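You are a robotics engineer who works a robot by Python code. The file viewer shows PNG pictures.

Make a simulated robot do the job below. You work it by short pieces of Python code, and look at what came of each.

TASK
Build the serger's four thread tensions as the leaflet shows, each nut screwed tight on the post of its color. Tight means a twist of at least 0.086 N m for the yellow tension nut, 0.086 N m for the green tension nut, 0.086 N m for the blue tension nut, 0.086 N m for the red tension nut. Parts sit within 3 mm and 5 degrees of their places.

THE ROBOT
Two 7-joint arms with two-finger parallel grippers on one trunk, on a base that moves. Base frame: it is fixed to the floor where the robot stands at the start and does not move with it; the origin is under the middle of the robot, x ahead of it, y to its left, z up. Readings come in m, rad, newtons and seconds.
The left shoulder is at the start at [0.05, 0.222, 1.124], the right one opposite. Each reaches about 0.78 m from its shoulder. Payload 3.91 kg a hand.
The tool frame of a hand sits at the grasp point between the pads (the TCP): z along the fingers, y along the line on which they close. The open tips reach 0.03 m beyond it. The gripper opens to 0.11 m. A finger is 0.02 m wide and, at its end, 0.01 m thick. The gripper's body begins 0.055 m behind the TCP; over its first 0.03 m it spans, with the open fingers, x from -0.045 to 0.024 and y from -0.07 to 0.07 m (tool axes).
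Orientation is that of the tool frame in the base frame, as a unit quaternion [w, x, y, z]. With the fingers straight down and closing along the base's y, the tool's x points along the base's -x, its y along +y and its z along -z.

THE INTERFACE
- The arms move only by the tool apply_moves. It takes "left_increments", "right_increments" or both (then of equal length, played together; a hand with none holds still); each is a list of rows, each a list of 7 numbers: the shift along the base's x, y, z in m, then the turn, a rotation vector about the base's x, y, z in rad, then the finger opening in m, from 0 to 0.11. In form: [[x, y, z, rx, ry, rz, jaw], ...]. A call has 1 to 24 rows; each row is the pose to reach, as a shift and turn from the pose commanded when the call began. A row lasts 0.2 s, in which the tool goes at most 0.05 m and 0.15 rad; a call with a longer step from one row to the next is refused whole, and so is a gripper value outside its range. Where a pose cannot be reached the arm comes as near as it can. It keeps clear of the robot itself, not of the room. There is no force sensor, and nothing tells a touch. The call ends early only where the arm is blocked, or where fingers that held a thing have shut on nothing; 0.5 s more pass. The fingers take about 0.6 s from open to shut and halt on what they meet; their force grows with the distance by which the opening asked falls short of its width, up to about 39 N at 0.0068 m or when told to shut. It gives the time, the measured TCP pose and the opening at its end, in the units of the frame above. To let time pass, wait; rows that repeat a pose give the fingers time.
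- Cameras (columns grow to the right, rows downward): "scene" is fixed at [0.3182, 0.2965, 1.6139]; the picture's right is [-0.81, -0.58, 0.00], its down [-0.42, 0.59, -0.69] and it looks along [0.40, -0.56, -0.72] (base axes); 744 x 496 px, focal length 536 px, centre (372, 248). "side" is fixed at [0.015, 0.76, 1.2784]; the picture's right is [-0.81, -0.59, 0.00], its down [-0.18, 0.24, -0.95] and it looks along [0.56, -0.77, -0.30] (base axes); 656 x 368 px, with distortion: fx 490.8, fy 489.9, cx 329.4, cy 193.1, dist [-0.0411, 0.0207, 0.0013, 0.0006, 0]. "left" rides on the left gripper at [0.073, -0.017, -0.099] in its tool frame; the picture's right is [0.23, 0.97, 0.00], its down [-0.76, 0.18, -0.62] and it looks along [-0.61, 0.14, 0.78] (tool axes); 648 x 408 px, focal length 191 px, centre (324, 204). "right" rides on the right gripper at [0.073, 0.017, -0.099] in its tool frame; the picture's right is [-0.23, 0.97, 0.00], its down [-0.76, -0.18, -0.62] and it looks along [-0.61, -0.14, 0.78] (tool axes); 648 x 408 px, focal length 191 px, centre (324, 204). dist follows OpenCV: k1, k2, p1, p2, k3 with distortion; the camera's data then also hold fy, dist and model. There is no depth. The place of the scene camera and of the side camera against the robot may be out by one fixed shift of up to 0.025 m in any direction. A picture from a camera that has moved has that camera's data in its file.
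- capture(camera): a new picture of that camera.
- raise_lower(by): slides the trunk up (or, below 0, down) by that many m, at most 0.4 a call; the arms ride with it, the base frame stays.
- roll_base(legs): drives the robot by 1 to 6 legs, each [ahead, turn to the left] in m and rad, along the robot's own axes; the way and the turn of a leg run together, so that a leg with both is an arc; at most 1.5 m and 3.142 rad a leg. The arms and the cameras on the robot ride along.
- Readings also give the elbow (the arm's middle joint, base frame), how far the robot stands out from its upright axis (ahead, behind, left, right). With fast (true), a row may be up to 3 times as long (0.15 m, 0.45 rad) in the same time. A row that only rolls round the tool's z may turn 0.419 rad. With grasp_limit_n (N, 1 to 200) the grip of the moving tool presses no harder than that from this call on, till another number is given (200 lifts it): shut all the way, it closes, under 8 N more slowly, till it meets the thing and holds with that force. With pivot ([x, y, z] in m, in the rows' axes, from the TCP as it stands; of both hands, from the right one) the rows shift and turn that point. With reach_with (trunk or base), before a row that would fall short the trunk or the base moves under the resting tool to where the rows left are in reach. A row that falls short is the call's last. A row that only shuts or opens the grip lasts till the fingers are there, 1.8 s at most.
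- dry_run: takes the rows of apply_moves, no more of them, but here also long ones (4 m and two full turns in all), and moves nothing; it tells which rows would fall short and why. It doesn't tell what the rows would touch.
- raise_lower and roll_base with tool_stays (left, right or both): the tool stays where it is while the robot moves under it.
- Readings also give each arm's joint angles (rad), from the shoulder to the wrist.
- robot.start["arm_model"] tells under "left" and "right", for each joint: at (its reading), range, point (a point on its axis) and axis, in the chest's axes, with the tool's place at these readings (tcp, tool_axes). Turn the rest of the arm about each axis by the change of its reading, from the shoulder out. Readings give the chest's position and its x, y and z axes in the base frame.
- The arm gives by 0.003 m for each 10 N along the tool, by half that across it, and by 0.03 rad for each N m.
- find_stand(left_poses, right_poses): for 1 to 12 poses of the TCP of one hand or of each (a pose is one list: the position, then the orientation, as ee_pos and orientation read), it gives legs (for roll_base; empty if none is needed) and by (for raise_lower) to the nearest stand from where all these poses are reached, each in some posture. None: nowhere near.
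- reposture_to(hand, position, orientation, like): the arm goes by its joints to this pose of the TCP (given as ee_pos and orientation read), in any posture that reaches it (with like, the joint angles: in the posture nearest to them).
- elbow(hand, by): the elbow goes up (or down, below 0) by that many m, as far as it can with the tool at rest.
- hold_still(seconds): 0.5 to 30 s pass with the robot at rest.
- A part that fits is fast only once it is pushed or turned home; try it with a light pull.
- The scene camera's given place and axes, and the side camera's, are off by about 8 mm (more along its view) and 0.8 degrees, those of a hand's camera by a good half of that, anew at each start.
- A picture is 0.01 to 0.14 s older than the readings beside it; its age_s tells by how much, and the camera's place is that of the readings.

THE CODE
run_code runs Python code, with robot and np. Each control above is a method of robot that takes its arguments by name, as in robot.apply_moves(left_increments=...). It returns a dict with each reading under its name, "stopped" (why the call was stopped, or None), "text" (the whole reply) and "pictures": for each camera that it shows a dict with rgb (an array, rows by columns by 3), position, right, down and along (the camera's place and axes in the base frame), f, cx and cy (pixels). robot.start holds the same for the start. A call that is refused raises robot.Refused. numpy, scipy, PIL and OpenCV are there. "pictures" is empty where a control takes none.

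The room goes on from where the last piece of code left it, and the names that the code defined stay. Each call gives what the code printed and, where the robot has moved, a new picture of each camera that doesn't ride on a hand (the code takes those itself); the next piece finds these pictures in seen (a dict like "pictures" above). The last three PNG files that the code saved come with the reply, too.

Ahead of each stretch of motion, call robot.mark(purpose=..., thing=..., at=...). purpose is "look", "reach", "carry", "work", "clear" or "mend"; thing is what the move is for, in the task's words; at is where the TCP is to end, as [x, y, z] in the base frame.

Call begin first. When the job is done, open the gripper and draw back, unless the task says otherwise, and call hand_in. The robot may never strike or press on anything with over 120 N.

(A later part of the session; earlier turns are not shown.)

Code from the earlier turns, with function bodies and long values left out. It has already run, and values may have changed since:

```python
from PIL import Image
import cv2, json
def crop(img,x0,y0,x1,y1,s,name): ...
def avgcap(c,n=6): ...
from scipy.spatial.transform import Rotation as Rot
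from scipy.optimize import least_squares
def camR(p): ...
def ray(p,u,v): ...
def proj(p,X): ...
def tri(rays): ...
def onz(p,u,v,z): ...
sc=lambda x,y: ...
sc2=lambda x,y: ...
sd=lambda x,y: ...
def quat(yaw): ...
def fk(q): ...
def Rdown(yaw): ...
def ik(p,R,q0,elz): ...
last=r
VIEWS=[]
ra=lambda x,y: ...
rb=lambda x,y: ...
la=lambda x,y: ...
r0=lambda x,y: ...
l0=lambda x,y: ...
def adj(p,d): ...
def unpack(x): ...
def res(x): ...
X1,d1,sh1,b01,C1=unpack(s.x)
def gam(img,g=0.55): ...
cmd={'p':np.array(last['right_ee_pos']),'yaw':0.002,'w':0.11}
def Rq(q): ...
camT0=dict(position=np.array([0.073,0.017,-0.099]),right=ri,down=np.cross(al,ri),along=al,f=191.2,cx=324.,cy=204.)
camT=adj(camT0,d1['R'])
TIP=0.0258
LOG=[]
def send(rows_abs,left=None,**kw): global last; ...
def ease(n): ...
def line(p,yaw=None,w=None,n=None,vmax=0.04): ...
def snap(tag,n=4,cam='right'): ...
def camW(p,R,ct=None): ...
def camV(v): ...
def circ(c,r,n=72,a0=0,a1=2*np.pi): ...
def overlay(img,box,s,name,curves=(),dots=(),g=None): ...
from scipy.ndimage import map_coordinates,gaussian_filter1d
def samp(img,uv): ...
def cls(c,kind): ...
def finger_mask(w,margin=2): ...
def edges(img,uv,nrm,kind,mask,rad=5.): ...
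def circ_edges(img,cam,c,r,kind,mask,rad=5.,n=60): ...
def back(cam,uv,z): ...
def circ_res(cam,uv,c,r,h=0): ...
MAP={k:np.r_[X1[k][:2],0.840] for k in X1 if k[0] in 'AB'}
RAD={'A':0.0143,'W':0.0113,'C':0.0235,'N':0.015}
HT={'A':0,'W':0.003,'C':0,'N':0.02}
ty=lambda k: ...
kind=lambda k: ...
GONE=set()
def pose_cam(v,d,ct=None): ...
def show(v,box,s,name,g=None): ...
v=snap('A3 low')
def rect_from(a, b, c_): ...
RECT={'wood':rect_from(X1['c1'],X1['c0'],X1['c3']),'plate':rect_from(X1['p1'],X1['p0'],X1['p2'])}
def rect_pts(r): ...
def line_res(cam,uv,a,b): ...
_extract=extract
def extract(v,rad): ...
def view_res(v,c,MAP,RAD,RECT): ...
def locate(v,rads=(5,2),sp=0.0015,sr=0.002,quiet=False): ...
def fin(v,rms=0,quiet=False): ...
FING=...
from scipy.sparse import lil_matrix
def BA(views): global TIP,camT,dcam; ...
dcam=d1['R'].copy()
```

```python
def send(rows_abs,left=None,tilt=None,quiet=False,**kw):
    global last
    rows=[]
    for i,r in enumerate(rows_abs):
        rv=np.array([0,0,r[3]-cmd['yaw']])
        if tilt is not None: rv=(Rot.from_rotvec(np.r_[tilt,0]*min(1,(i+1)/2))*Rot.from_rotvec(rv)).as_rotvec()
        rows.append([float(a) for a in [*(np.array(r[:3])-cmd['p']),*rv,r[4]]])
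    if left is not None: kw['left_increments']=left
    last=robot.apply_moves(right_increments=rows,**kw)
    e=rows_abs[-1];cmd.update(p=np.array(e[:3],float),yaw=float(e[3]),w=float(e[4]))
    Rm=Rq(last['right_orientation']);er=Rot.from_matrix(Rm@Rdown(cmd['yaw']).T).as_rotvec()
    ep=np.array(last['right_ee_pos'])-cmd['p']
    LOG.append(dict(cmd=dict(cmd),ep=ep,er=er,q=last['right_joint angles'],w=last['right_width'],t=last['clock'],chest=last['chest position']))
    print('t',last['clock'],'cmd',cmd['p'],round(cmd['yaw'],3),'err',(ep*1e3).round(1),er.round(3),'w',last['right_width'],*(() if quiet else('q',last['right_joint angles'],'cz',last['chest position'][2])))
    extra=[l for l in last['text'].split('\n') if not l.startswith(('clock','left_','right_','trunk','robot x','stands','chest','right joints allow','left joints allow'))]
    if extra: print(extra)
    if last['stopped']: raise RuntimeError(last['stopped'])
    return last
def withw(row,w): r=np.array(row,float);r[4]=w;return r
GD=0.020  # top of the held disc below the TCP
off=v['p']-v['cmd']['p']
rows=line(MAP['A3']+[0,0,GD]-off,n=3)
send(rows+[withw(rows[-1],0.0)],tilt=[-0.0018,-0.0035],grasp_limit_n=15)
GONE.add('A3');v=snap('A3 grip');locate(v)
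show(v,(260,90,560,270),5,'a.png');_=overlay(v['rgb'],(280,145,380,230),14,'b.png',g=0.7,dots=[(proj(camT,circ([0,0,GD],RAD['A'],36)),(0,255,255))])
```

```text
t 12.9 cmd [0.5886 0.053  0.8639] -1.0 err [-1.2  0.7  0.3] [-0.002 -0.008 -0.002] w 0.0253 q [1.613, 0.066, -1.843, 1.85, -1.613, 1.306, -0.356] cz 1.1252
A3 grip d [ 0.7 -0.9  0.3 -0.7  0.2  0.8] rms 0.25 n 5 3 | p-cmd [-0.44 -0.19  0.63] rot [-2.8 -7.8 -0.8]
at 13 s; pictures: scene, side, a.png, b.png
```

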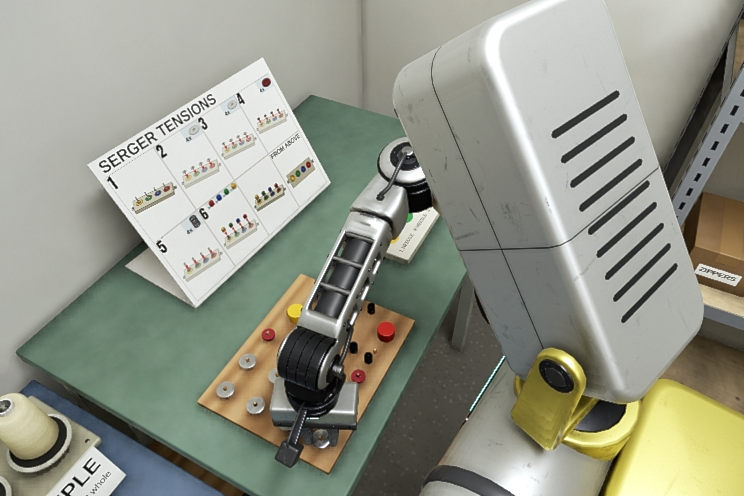

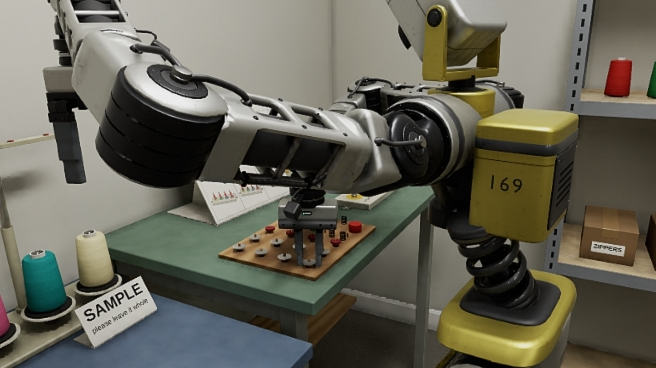

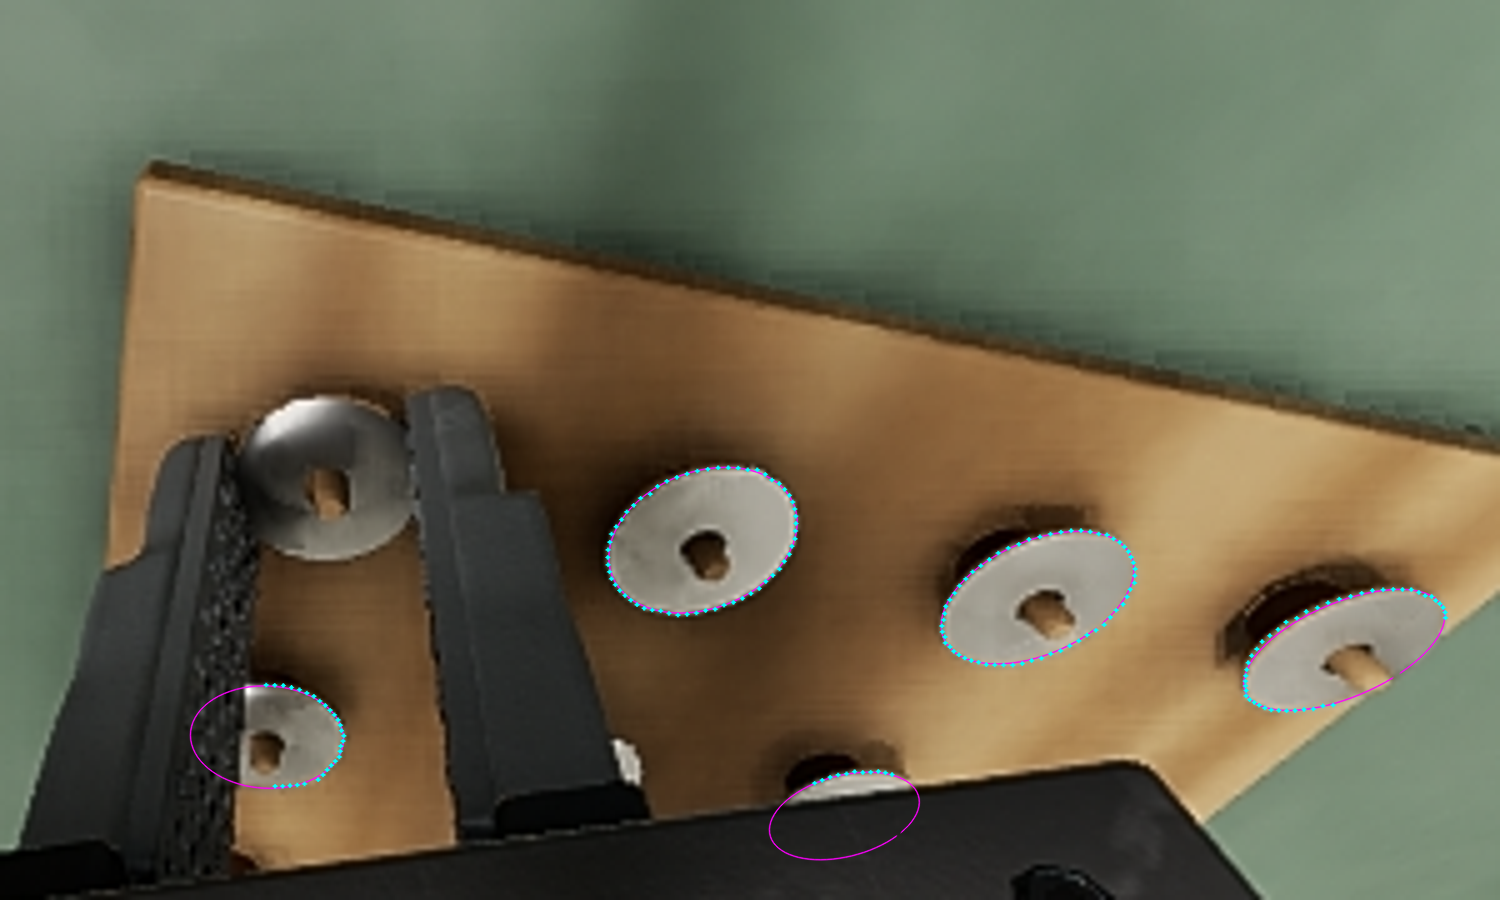

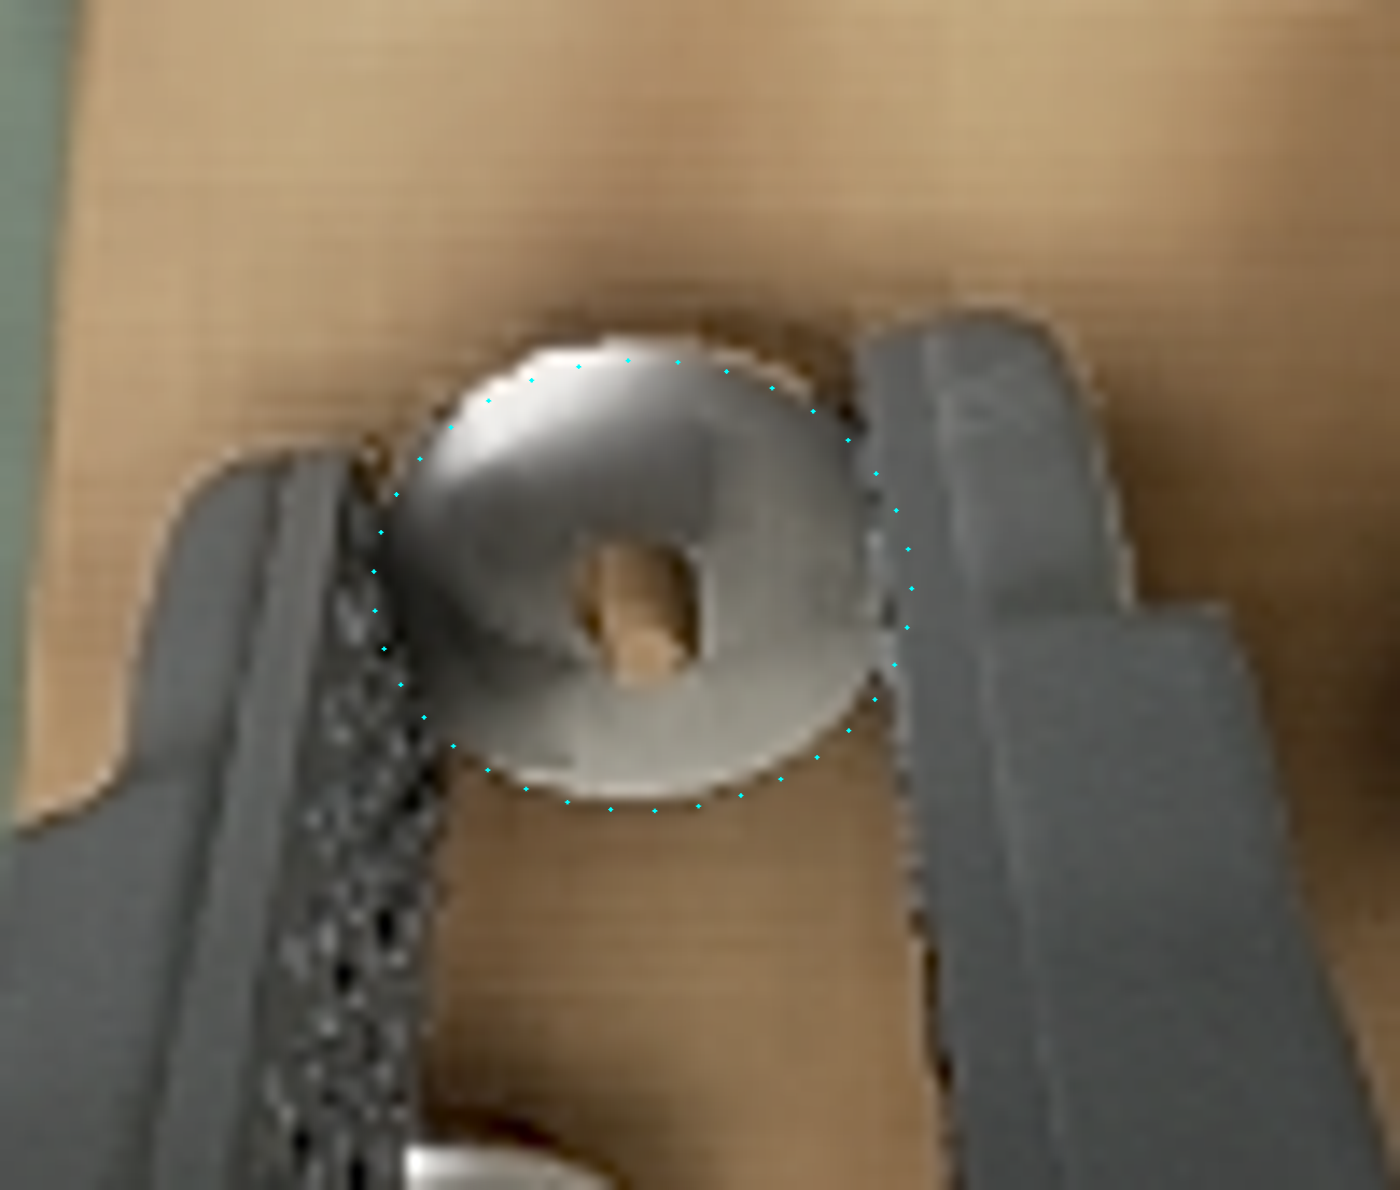

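```python
def sstep(t): t=np.clip(t,0,1);return t*t*(3-2*t)
def hop(p,up,zc,yaw=None,w=None,down=0.0,vmax=0.046,wfrom=0.15):
    """straight up by `up`, over at height zc, down to p; corners rounded"""
    a=cmd['p'].copy();b=np.array(p,float);yaw=cmd['yaw'] if yaw is None else yaw;w=cmd['w'] if w is None else w
    D=np.linalg.norm((b-a)[:2]);u=np.r_[(b-a)[:2]/D,0];k=min(0.07,D/2)
    bez=lambda p0,p1,p2:[(1-t)**2*p0+2*t*(1-t)*p1+t*t*p2 for t in np.linspace(0,1,20)]
    a1=a+[0,0,up];ac=np.r_[a[:2],max(zc,a1[2])];b1=b+[0,0,down];bc=np.r_[b[:2],max(zc,b1[2])]
    path=np.array([a]+bez(a1,ac,ac+k*u)+bez(bc-k*u,bc,b1)+[b])
    s=np.r_[0,np.cumsum(np.linalg.norm(np.diff(path,axis=0),axis=1)+1e-9)];L=s[-1]
    for n in range(4,25):
        wt=np.ones(n);wt[0]=.28;wt[1]=.55;wt[2]=min(wt[2],.85);wt[-1]=.18;wt[-2]=min(wt[-2],.5);wt[-3]=min(wt[-3],.85)
        ss=np.cumsum(wt)/wt.sum()*L;Pn=np.stack([np.interp(ss,s,path[:,i]) for i in range(3)],1)
        fr=np.clip((ss-up)/(L-up-down),0,1);Y=cmd['yaw']+(yaw-cmd['yaw'])*fr
        if np.diff(np.r_[0,ss]).max()<=vmax and np.abs(np.diff(np.r_[cmd['yaw'],Y])).max()<=0.145:break
    return [np.r_[Pn[i],Y[i],w if fr[i]>wfrom else cmd['w']] for i in range(n)]
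robot.mark(purpose="carry",thing="first tension disc onto the yellow post",at=[0.7475,-0.3514,0.869])
send(hop(np.r_[MAP['Cy'][:2],0.932],0.016,0.935))
v=snap('Cy high');locate(v)
show(v,(160,40,500,270),4,'a.png');_=overlay(v['rgb'],(285,125,375,215),14,'b.png',g=0.7)
```

```text
t 16.1 cmd [ 0.7475 -0.3514  0.932 ] -1.0 err [ 0.1  0.3 -0.6] [-0.002 -0.008 -0.002] w 0.0253 q [1.74, 1.072, -1.808, 1.595, -1.497, 1.477, -1.63] cz 1.1245
Cy high d [ 0.5 -0.3 -1.2 -1.2  2.9 -0.3] rms 0.91 n 3 3 | p-cmd [ 0.57 -0.02 -1.76] rot [-3.2 -5.  -1.9]
at 16 s; pictures: scene, side, a.png, b.png
```

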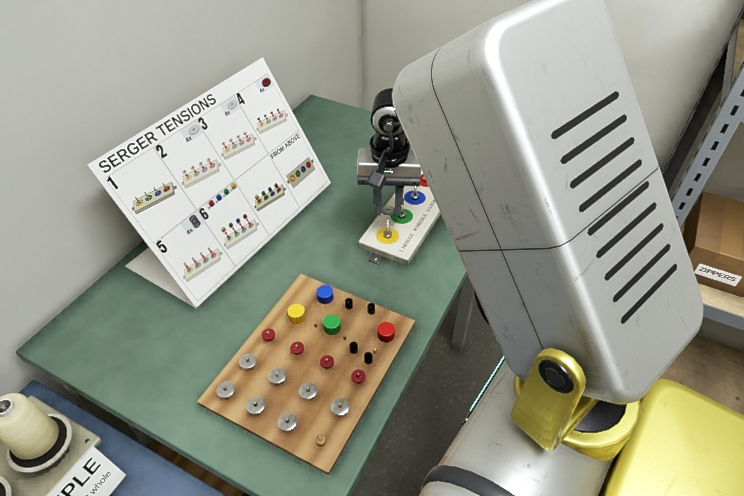

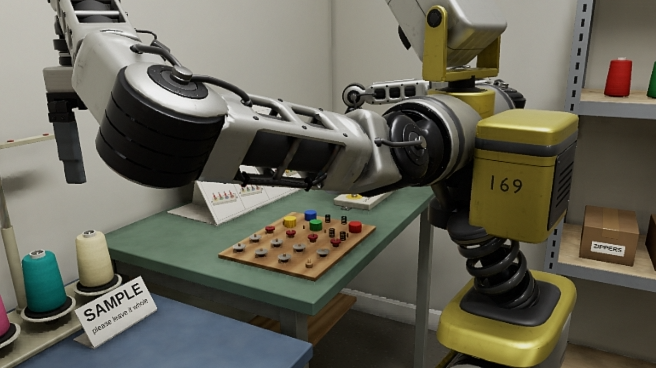

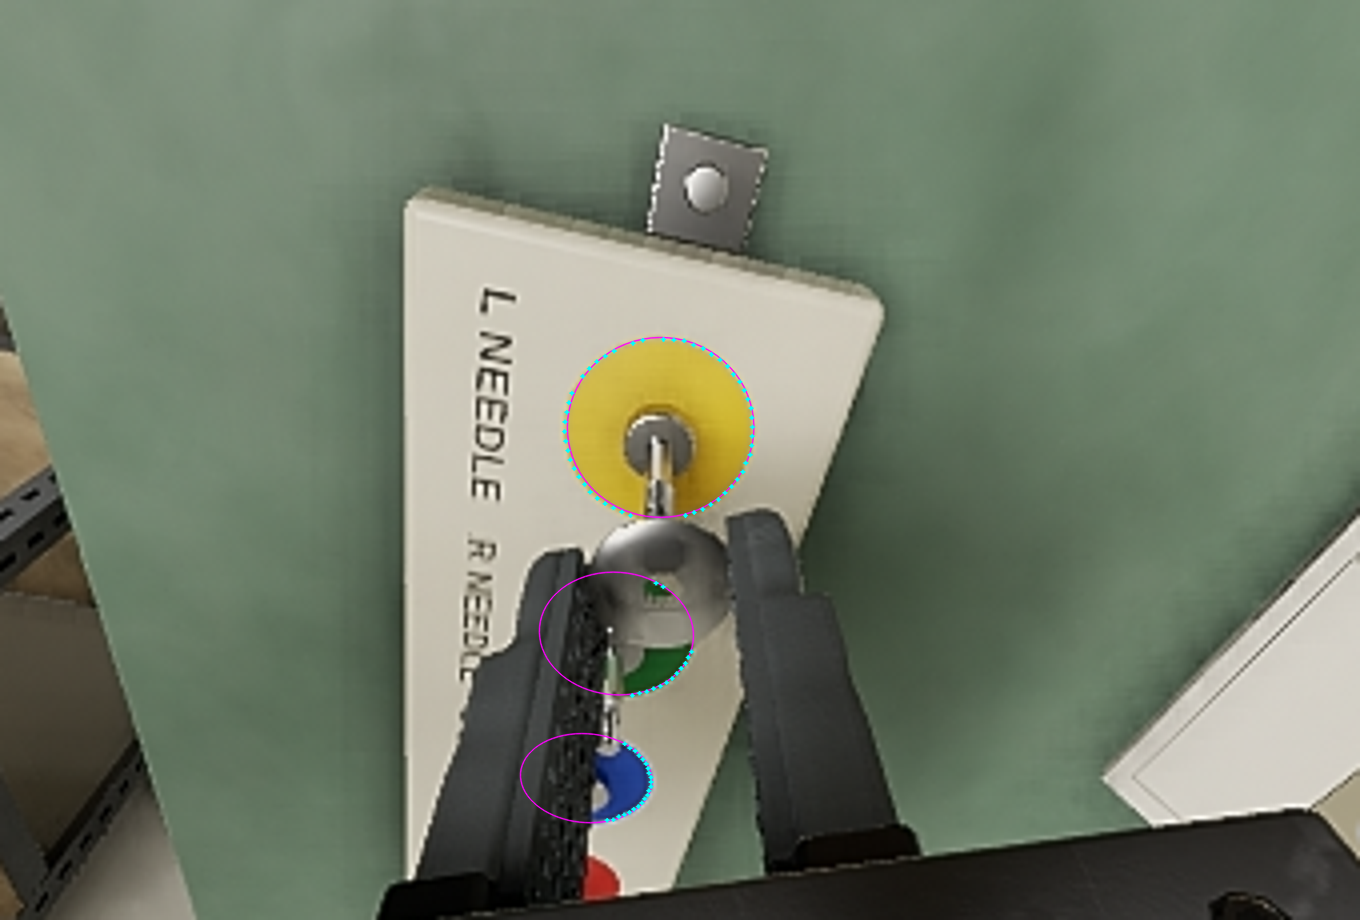

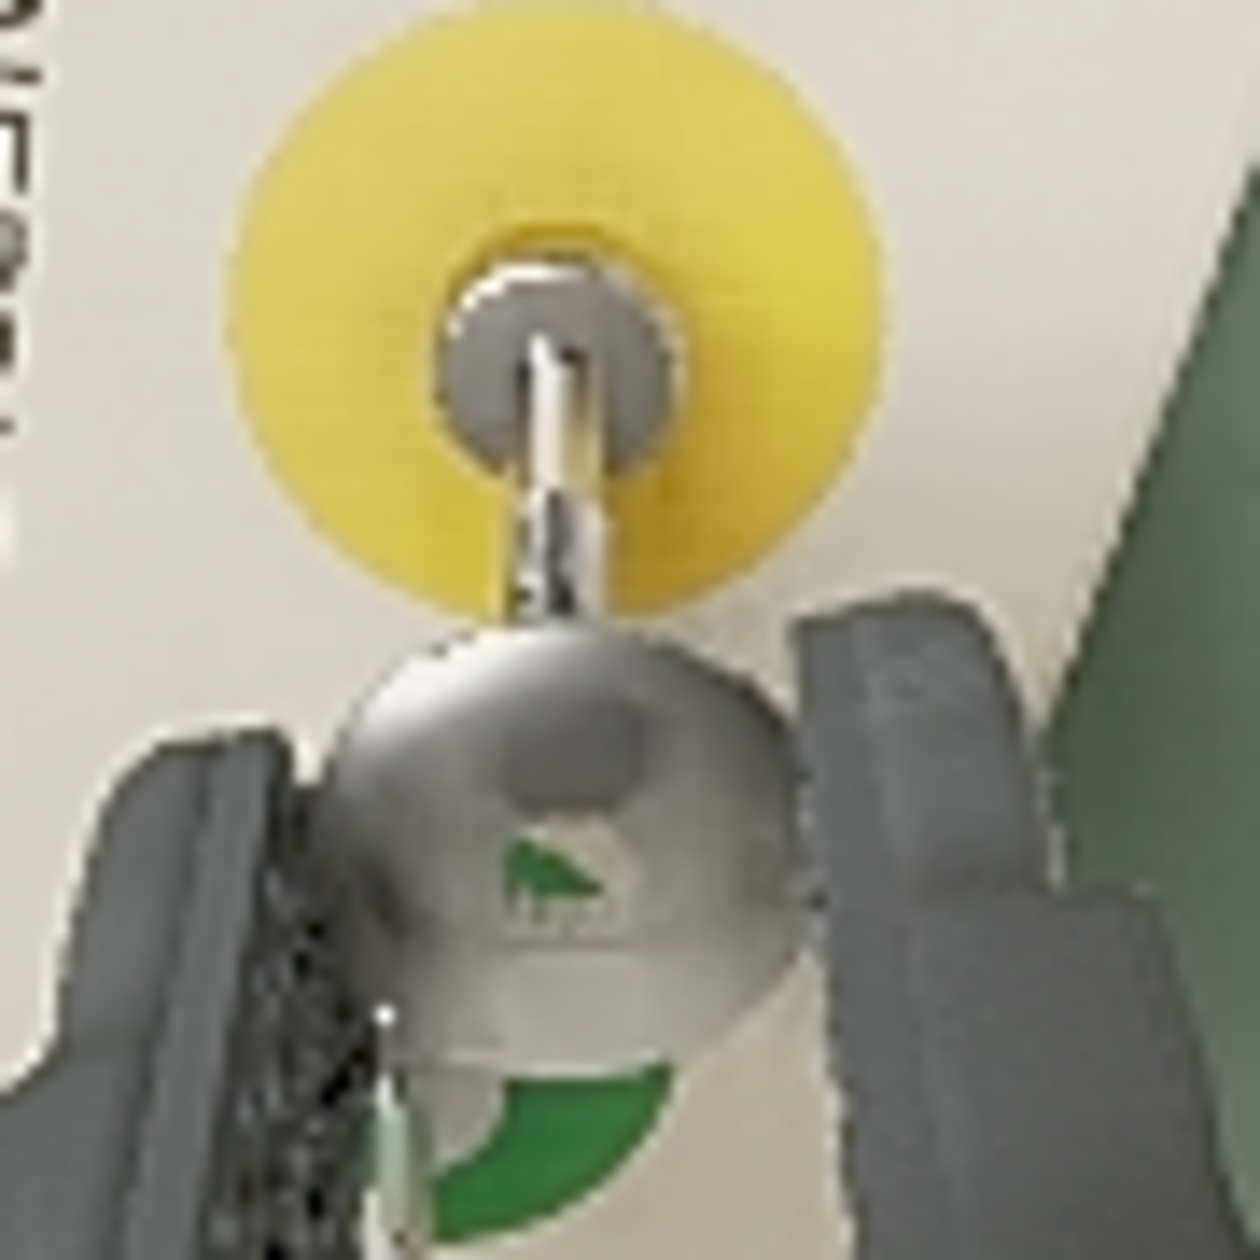

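```python
def held_mask(c,r,h=0.002,margin=2):
    m=np.zeros((408,648),np.uint8);X=np.r_[circ(c,r),circ(np.array(c)+[0,0,h],r)]
    cv2.fillConvexPoly(m,cv2.convexHull(((proj(camT,X)-.5)*16).round().astype(np.int32)),1,8,4)
    return cv2.dilate(m,np.ones((2*margin+1,)*2,np.uint8))>0
vg=VIEWS[-2];vh=VIEWS[-1]
vg['xmask']=vh['xmask']=held_mask([0.001,0,GD],0.014)
_cls=cls
def cls(c,kind):
    if kind=='plate':
        R,G,B=c[...,0],c[...,1],c[...,2];mx=c.max(-1);sat=(mx-c.min(-1))/(mx+1e-3)
        return (sat<0.22)&(mx>110)&(R>=G-4)&(mx>0.85*np.median(mx[...,:6],axis=-1,keepdims=True))
    return _cls(c,kind)
for vv in VIEWS: locate(vv,rads=(2,),quiet=True)
BA(VIEWS)
def grad_edges(img,uv,nrm,mask,rad=2.,thr=1.5):
    t=np.arange(-rad-2,rad+2.01,0.25);pr=samp(img,uv[:,None,:]+t[None,:,None]*nrm[:,None,:])
    g=np.linalg.norm(gaussian_filter1d(pr,2.4,axis=1,order=1),axis=2);out=[]
    for i in range(len(uv)):
        k=8+np.argmax(g[i,8:-8]);a,b,c_=g[i,k-1:k+2]
        if b<thr or b<=a or b<=c_:continue
        e=uv[i]+nrm[i]*(t[k]+0.125*(a-c_)/(a-2*b+c_))
        if not mask[int(e[1]),int(e[0])]:out.append(e)
    return np.array(out).reshape(-1,2)
def outline(cam,c,r,h=0,n=80):
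    """outline of a cylinder from z=c[2] to c[2]-h, evenly sampled, with outward normals"""
    uv=proj(cam,np.r_[circ(c,r,120),circ(np.array(c)-[0,0,h],r,120)]);H=cv2.convexHull(uv.astype(np.float32))[:,0].astype(float)
    H=np.r_[H,H[:1]];s=np.r_[0,np.cumsum(np.linalg.norm(np.diff(H,axis=0),axis=1))];t=np.linspace(0,s[-1],n,endpoint=False)
    uv=np.c_[np.interp(t,s,H[:,0]),np.interp(t,s,H[:,1])];tg=np.roll(uv,-1,0)-np.roll(uv,1,0);nr=np.c_[tg[:,1],-tg[:,0]];nr/=np.linalg.norm(nr,axis=1)[:,None]
    if np.mean(np.sum(nr*(uv-uv.mean(0)),1))<0:nr=-nr
    return uv,nr
def fit_held(v,c0,r,h=0,rads=(2.5,1.2)):
    c=np.array(c0,float);m=finger_mask(v['last']['right_width'],1)
    for rad in rads:
        e=grad_edges(v['rgb'],*outline(camT,c,r,-h),m,rad)
        s=least_squares(lambda x:np.r_[circ_res(camT,e,np.r_[x,c[2]],r,-h)/.3,(x-c0[:2])/0.002],c[:2],loss='cauchy',x_scale=1e-3);c[:2]=s.x
    v['he']=e;v['held']=c;print(v['tag'],'held',(c*1e3).round(2),'n',len(e),'mad',np.median(np.abs(s.fun[:-2]*.3)).round(2),'mean',np.median(s.fun[:-2]*.3).round(2));return c
h0=vg['R'].T@(MAP['A3']-vg['p']);print('\nfrom map',h0*1e3)
fit_held(vg,h0,RAD['A']);h=fit_held(vh,h0,RAD['A'])
print('disc - post',(vh['p']+vh['R']@h-MAP['Cy'])*1e3)
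def post_curves(v,k,top=0.048,col=0.006):
    c=MAP[k];return [(outline(v['cam'],c+[0,0,top],0.003,top-col)[0],(255,0,255)),(proj(v['cam'],circ(c+[0,0,col],0.009)),(255,0,255)),(proj(v['cam'],circ(c,RAD['C'])),(255,0,255))]
overlay(vg['rgb'],(285,145,375,225),14,'a.png',g=0.7,dots=[(vg['he'],(0,255,255))],curves=[(proj(camT,circ(vg['held'],r)),(255,0,0)) for r in(RAD['A'],.0036)])
overlay(vh['rgb'],(285,120,375,235),12,'b.png',g=0.7,dots=[(vh['he'],(0,255,255))],curves=[(proj(camT,circ(h,r)),(255,0,0)) for r in(RAD['A'],.0036)]+post_curves(vh,'Cy')+post_curves(vh,'Cg'))
_=overlay(VIEWS[0]['rgb'],(165,160,275,220),13,'c.png',curves=sum([post_curves(VIEWS[0],k) for k in['Cy','Cg','Cb','Cr']],[]))
```

```text
stand d [-0.4  0.1  0.1  0.2  0.9  0.1] rms 0.29 n 20 7 | p-cmd [-0.37  0.15  0.07] rot [ 0.2 -1.1 -1.9]
A3 high d [ 0.6 -0.2  0.5 -0.2 -0.1 -1.1] rms 0.27 n 12 3 | p-cmd [-0.41 -0.14 -1.38] rot [ 1.7  3.5 -2.6]
A3 low d [-0.6  0.9 -0.9  0.3  0.   0.5] rms 0.26 n 8 3 | p-cmd [-0.15  0.69 -0.57] rot [ 2.2  3.6 -1.1]
A3 grip d [ 0.7 -0.7  0.  -0.2  0.   0.5] rms 0.22 n 5 3 | p-cmd [-0.52 -0.03  0.32] rot [-2.2 -8.  -1.1]
Cy high d [-0.2  0.1  0.1 -0.3 -0.  -0.1] rms 0.15 n 3 3 | p-cmd [-0.13  0.35 -0.49] rot [-2.4 -8.  -1.7]
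dcam [ 0.     -0.0036  0.0009  0.0009 -0.0093 -0.0047] tip 0.025493947711752705 0.00934499757523412 off [-0.0003  0.0002 -0.0004] 
RAD {'A': 0.01397, 'W': 0.01158, 'C': 0.0237, 'N': 0.01454} 
 {'wood': array([ 0.6897, -0.0485,  0.8318,  0.1388,  0.2375,  0.2981]), 'plate': array([ 0.751 , -0.4498,  0.8382,  0.1361,  0.11  ,  0.2772])}
A0 [0.7595 0.0779 0.8431]; A1 [0.7026 0.0697 0.8431]; A2 [0.6457 0.0616 0.8431]; A3 [0.5885 0.0535 0.8431]; B0 [0.7675 0.0208 0.8431]; B1 [0.7104 0.0128 0.8431]; B2 [0.6533 0.0047 0.8431]; B3 [ 0.5964 -0.0033  0.8431]; W0 [ 0.7759 -0.0367  0.8443]; W1 [ 0.7188 -0.0445  0.8443]; W2 [ 0.6617 -0.0525  0.8443]; W3 [ 0.6043 -0.0606  0.8443]; Cb [ 0.765  -0.4823  0.8406]; Cg [ 0.7561 -0.4169  0.8406]; Cr [ 0.7743 -0.5477  0.8406]; Cy [ 0.7469 -0.3516  0.8406]; Nb [ 0.7539 -0.1606  0.8509]; Ng [ 0.7024 -0.1154  0.8509]; Nr [ 0.6178 -0.1574  0.8509]; Ny [ 0.768  -0.0972  0.8509]; 
from map [ 0.3374  0.5514 21.1556]
A3 grip held [ 0.36  0.35 21.16] n 47 mad 0.29 mean 0.11
Cy high held [ 0.14 -0.38 21.16] n 42 mad 0.19 mean 0.12
disc - post [ 0.2859  0.4032 69.7385]
at 16 s; pictures: a.png, b.png, c.png
```

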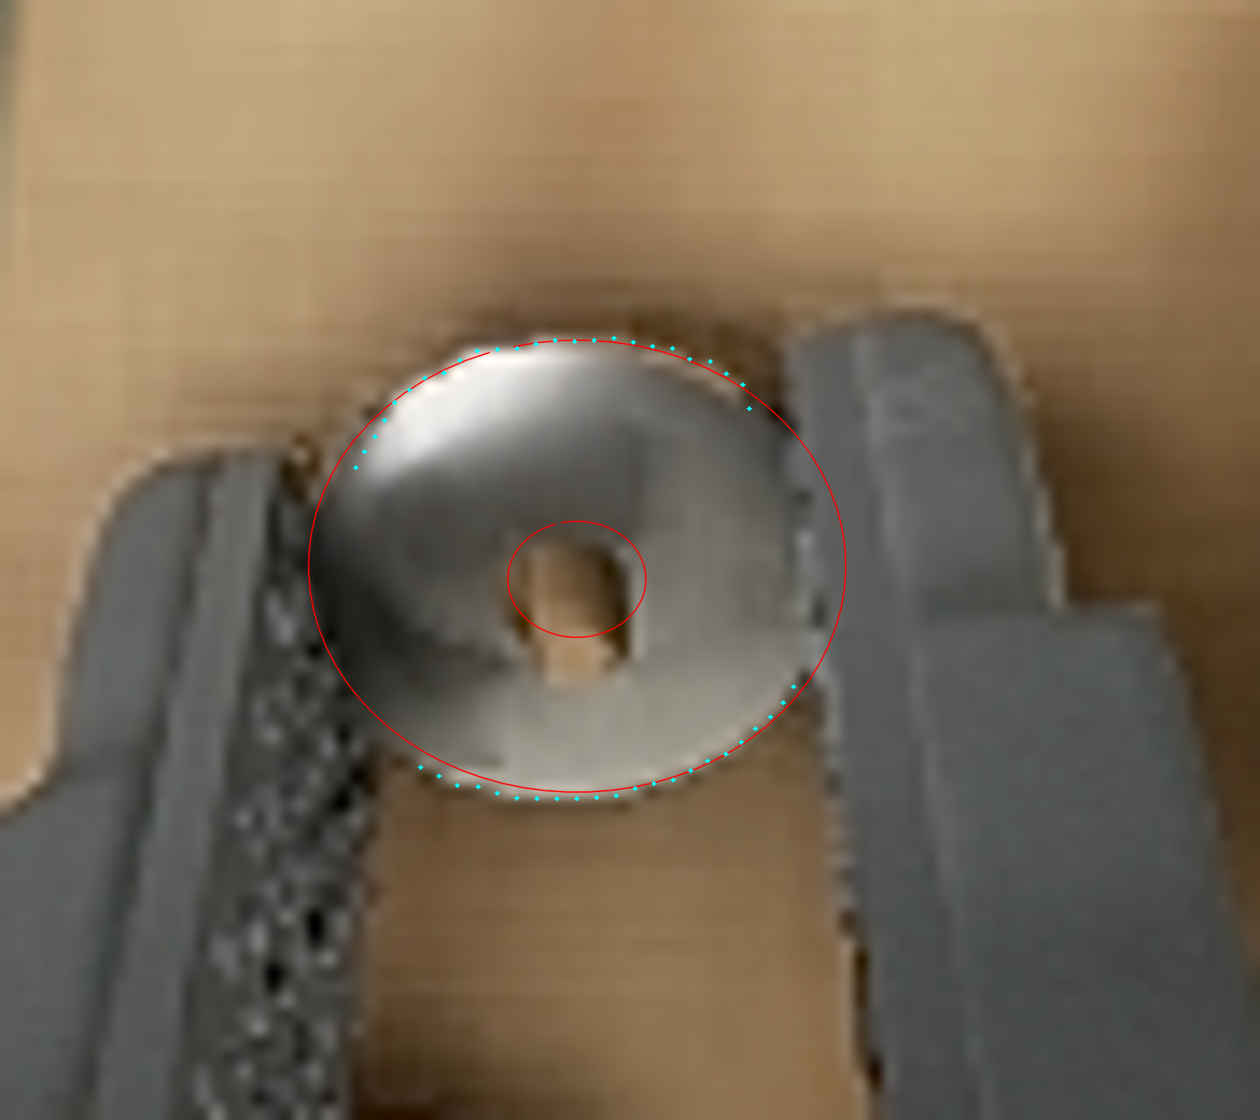

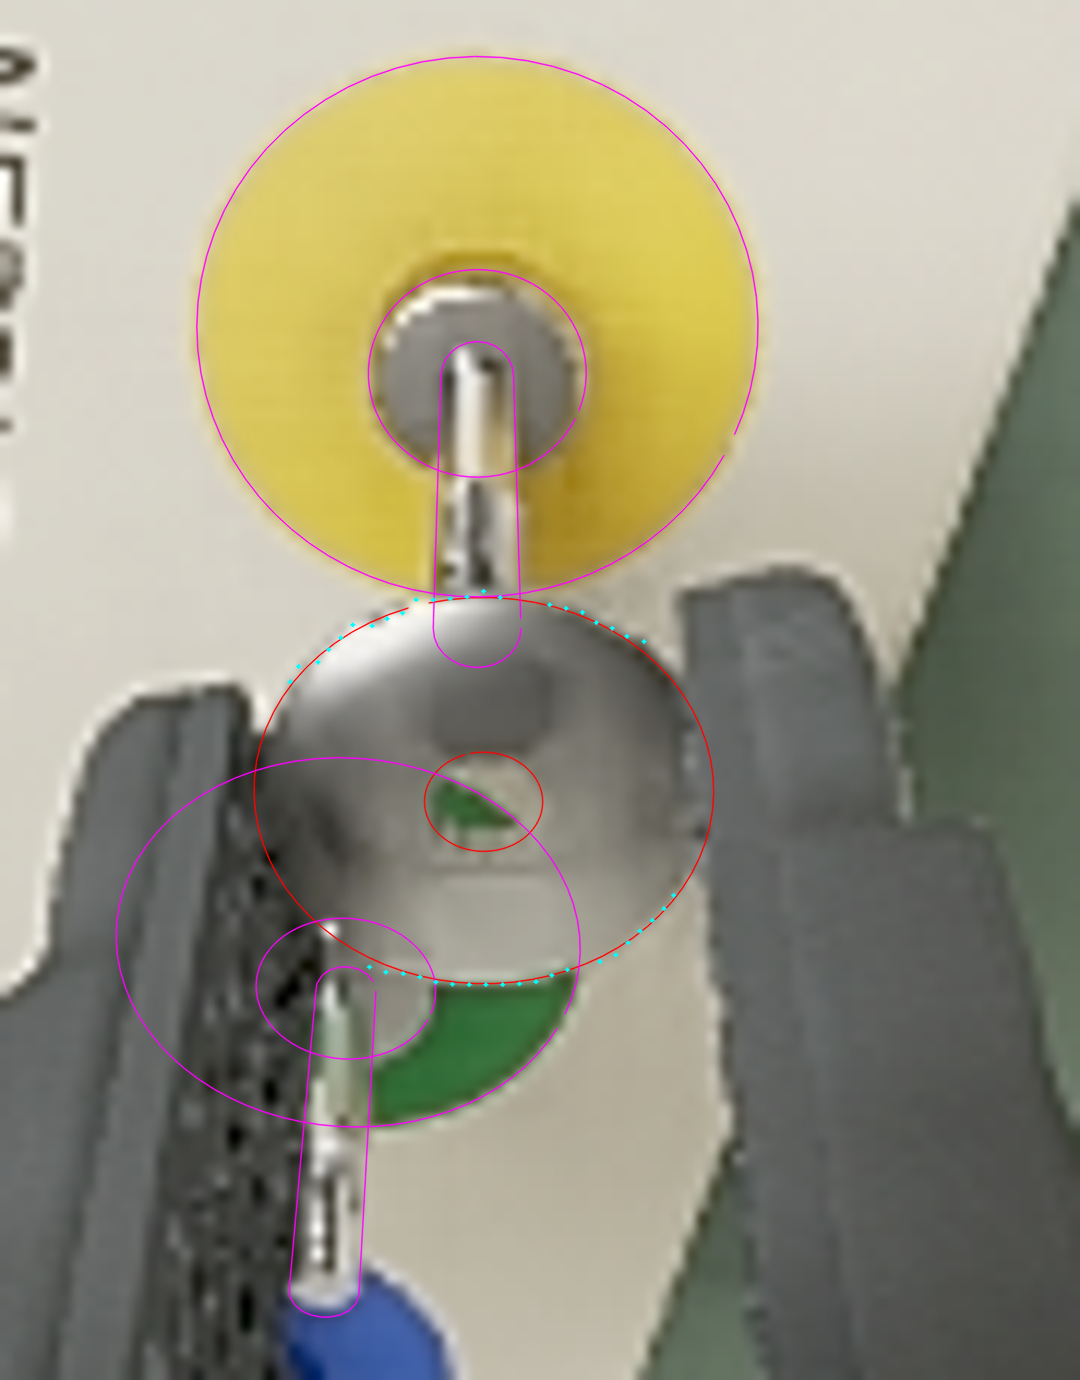

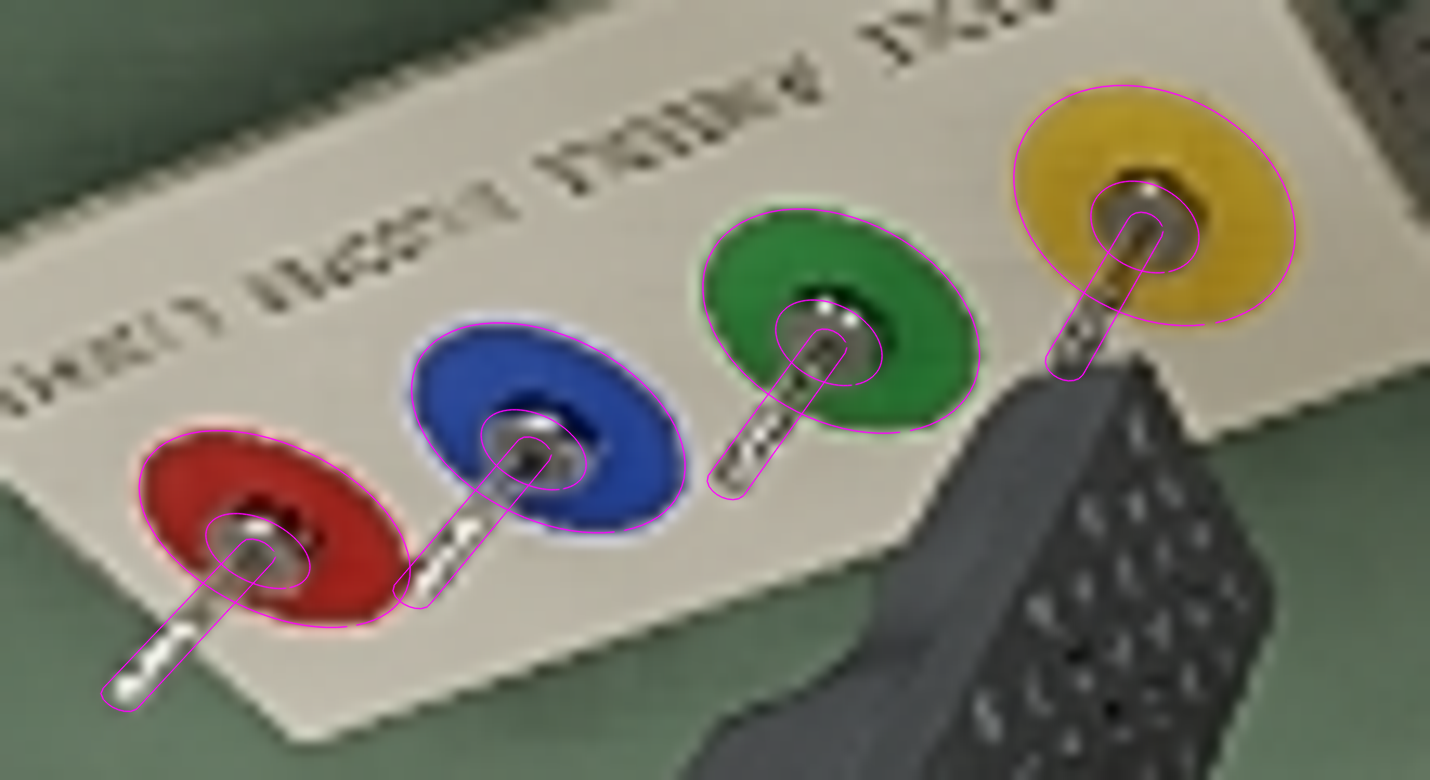

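```python
H=np.array([0.00025,-0.0001,0.0212]);TOP=0.0475;COL=0.0065
def err(v,k,H): return v['p']+v['R']@H-MAP[k]
e=err(vh,'Cy',H)
send(line(cmd['p']-e+[0,0,TOP+0.003],n=3))
v=snap('Cy tip');v['xmask']=held_mask(H,.0145);locate(v);fit_held(v,H,RAD['A']);print(err(v,'Cy',H)*1e3)
a=overlay(v['rgb'],(295,135,360,215),12,None,g=0.7,curves=[(proj(camT,circ(H,r)),(255,0,0)) for r in(RAD['A'],.0036)]+post_curves(v,'Cy',TOP,COL))
b=overlay(v['rgb'],(295,135,360,215),12,None)
Image.fromarray(np.hstack([a,b])).save('a.png')
```

```text
t 17.1 cmd [ 0.747  -0.352   0.9128] -1.0 err [ 1.3  0.3 -0.8] [-0.003 -0.005 -0.002] w 0.0253 q [1.7, 1.072, -1.817, 1.593, -1.517, 1.433, -1.628] cz 1.1245
Cy tip d [-1.4  0.2  0.2 -0.4  0.7 -0.2] rms 0.17 n 3 3 | p-cmd [-0.1   0.52 -0.6 ] rot [-3.3 -4.6 -1.7]
Cy tip held [ 0.06 -0.66 21.2 ] n 40 mad 0.13 mean 0.06
[-0.0472  0.1565 50.3967]
at 17 s; pictures: scene, side, a.png
```

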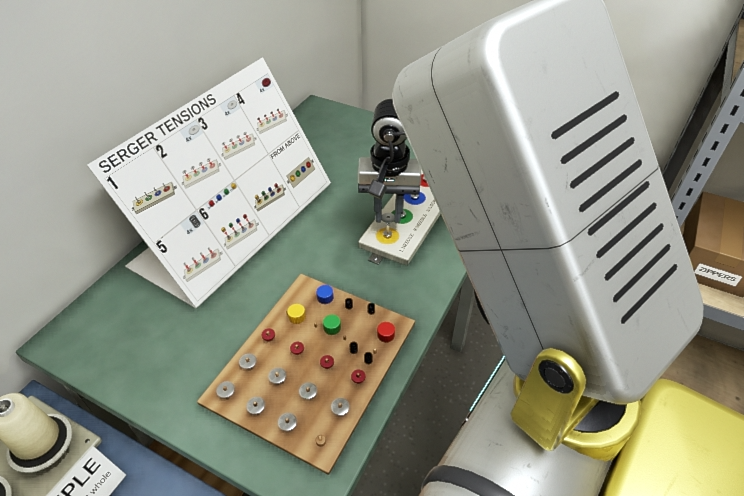

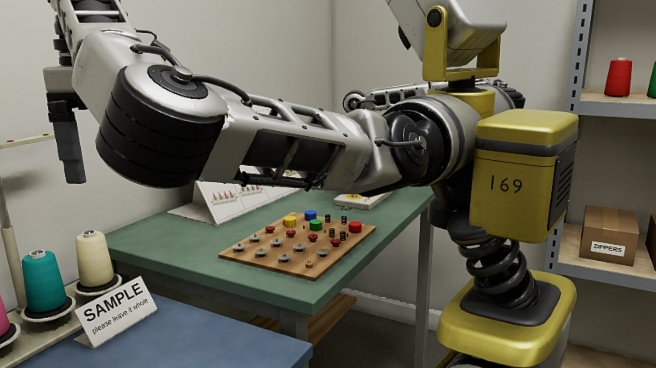

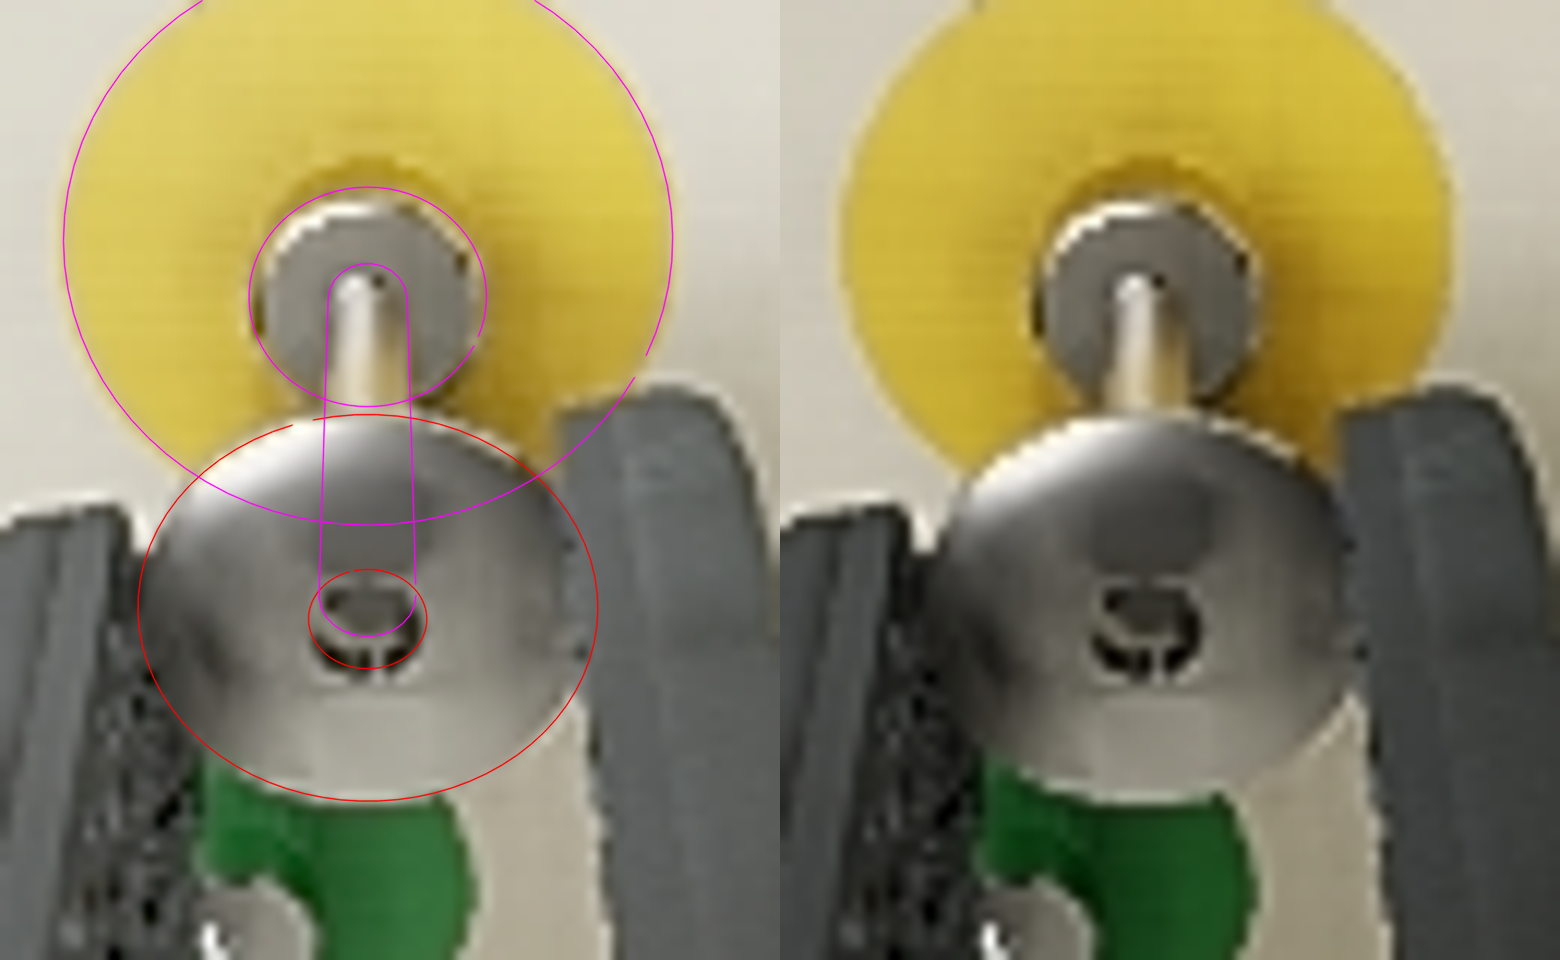

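```python
def look(v,k,H,r,name='a.png',box=(295,135,360,215),s=12,h=0):
    cs=[(outline(camT,H,r,-h)[0],(255,0,0)),(proj(camT,circ(H,.0036)),(255,0,0))]
    a=overlay(v['rgb'],box,s,None,g=0.7,curves=cs+(post_curves(v,k,TOP,COL) if k else []));b=overlay(v['rgb'],box,s,None,g=0.8)
    im=np.hstack([a,b])
    if name:Image.fromarray(im).save(name)
    return im
H=np.array([0.0002,-0.0002,0.0212])
e=err(v,'Cy',H)
send(line(cmd['p']-e+[0,0,TOP-0.005],n=3))
v=snap('Cy in');v['xmask']=held_mask(H,.0145);locate(v);fit_held(v,H,RAD['A']);print(err(v,'Cy',H)*1e3);_=look(v,'Cy',H,RAD['A'])
```

```text
t 17.9 cmd [ 0.7472 -0.3521  0.9049] -1.0 err [-0.5  0.4  1.3] [-0.003 -0.005 -0.002] w 0.0253 q [1.686, 1.072, -1.82, 1.593, -1.524, 1.415, -1.628] cz 1.1245
Cy in d [-0.2  0.1 -1.5 -0.1  0.8 -0.4] rms 0.19 n 3 3 | p-cmd [-0.61  0.51 -0.21] rot [-3.  -4.5 -2. ]
Cy in held [ 0.11 -0.71 21.2 ] n 40 mad 0.14 mean 0.04
[-0.5107 -0.0008 42.8845]
at 18 s; pictures: scene, side, a.png
```

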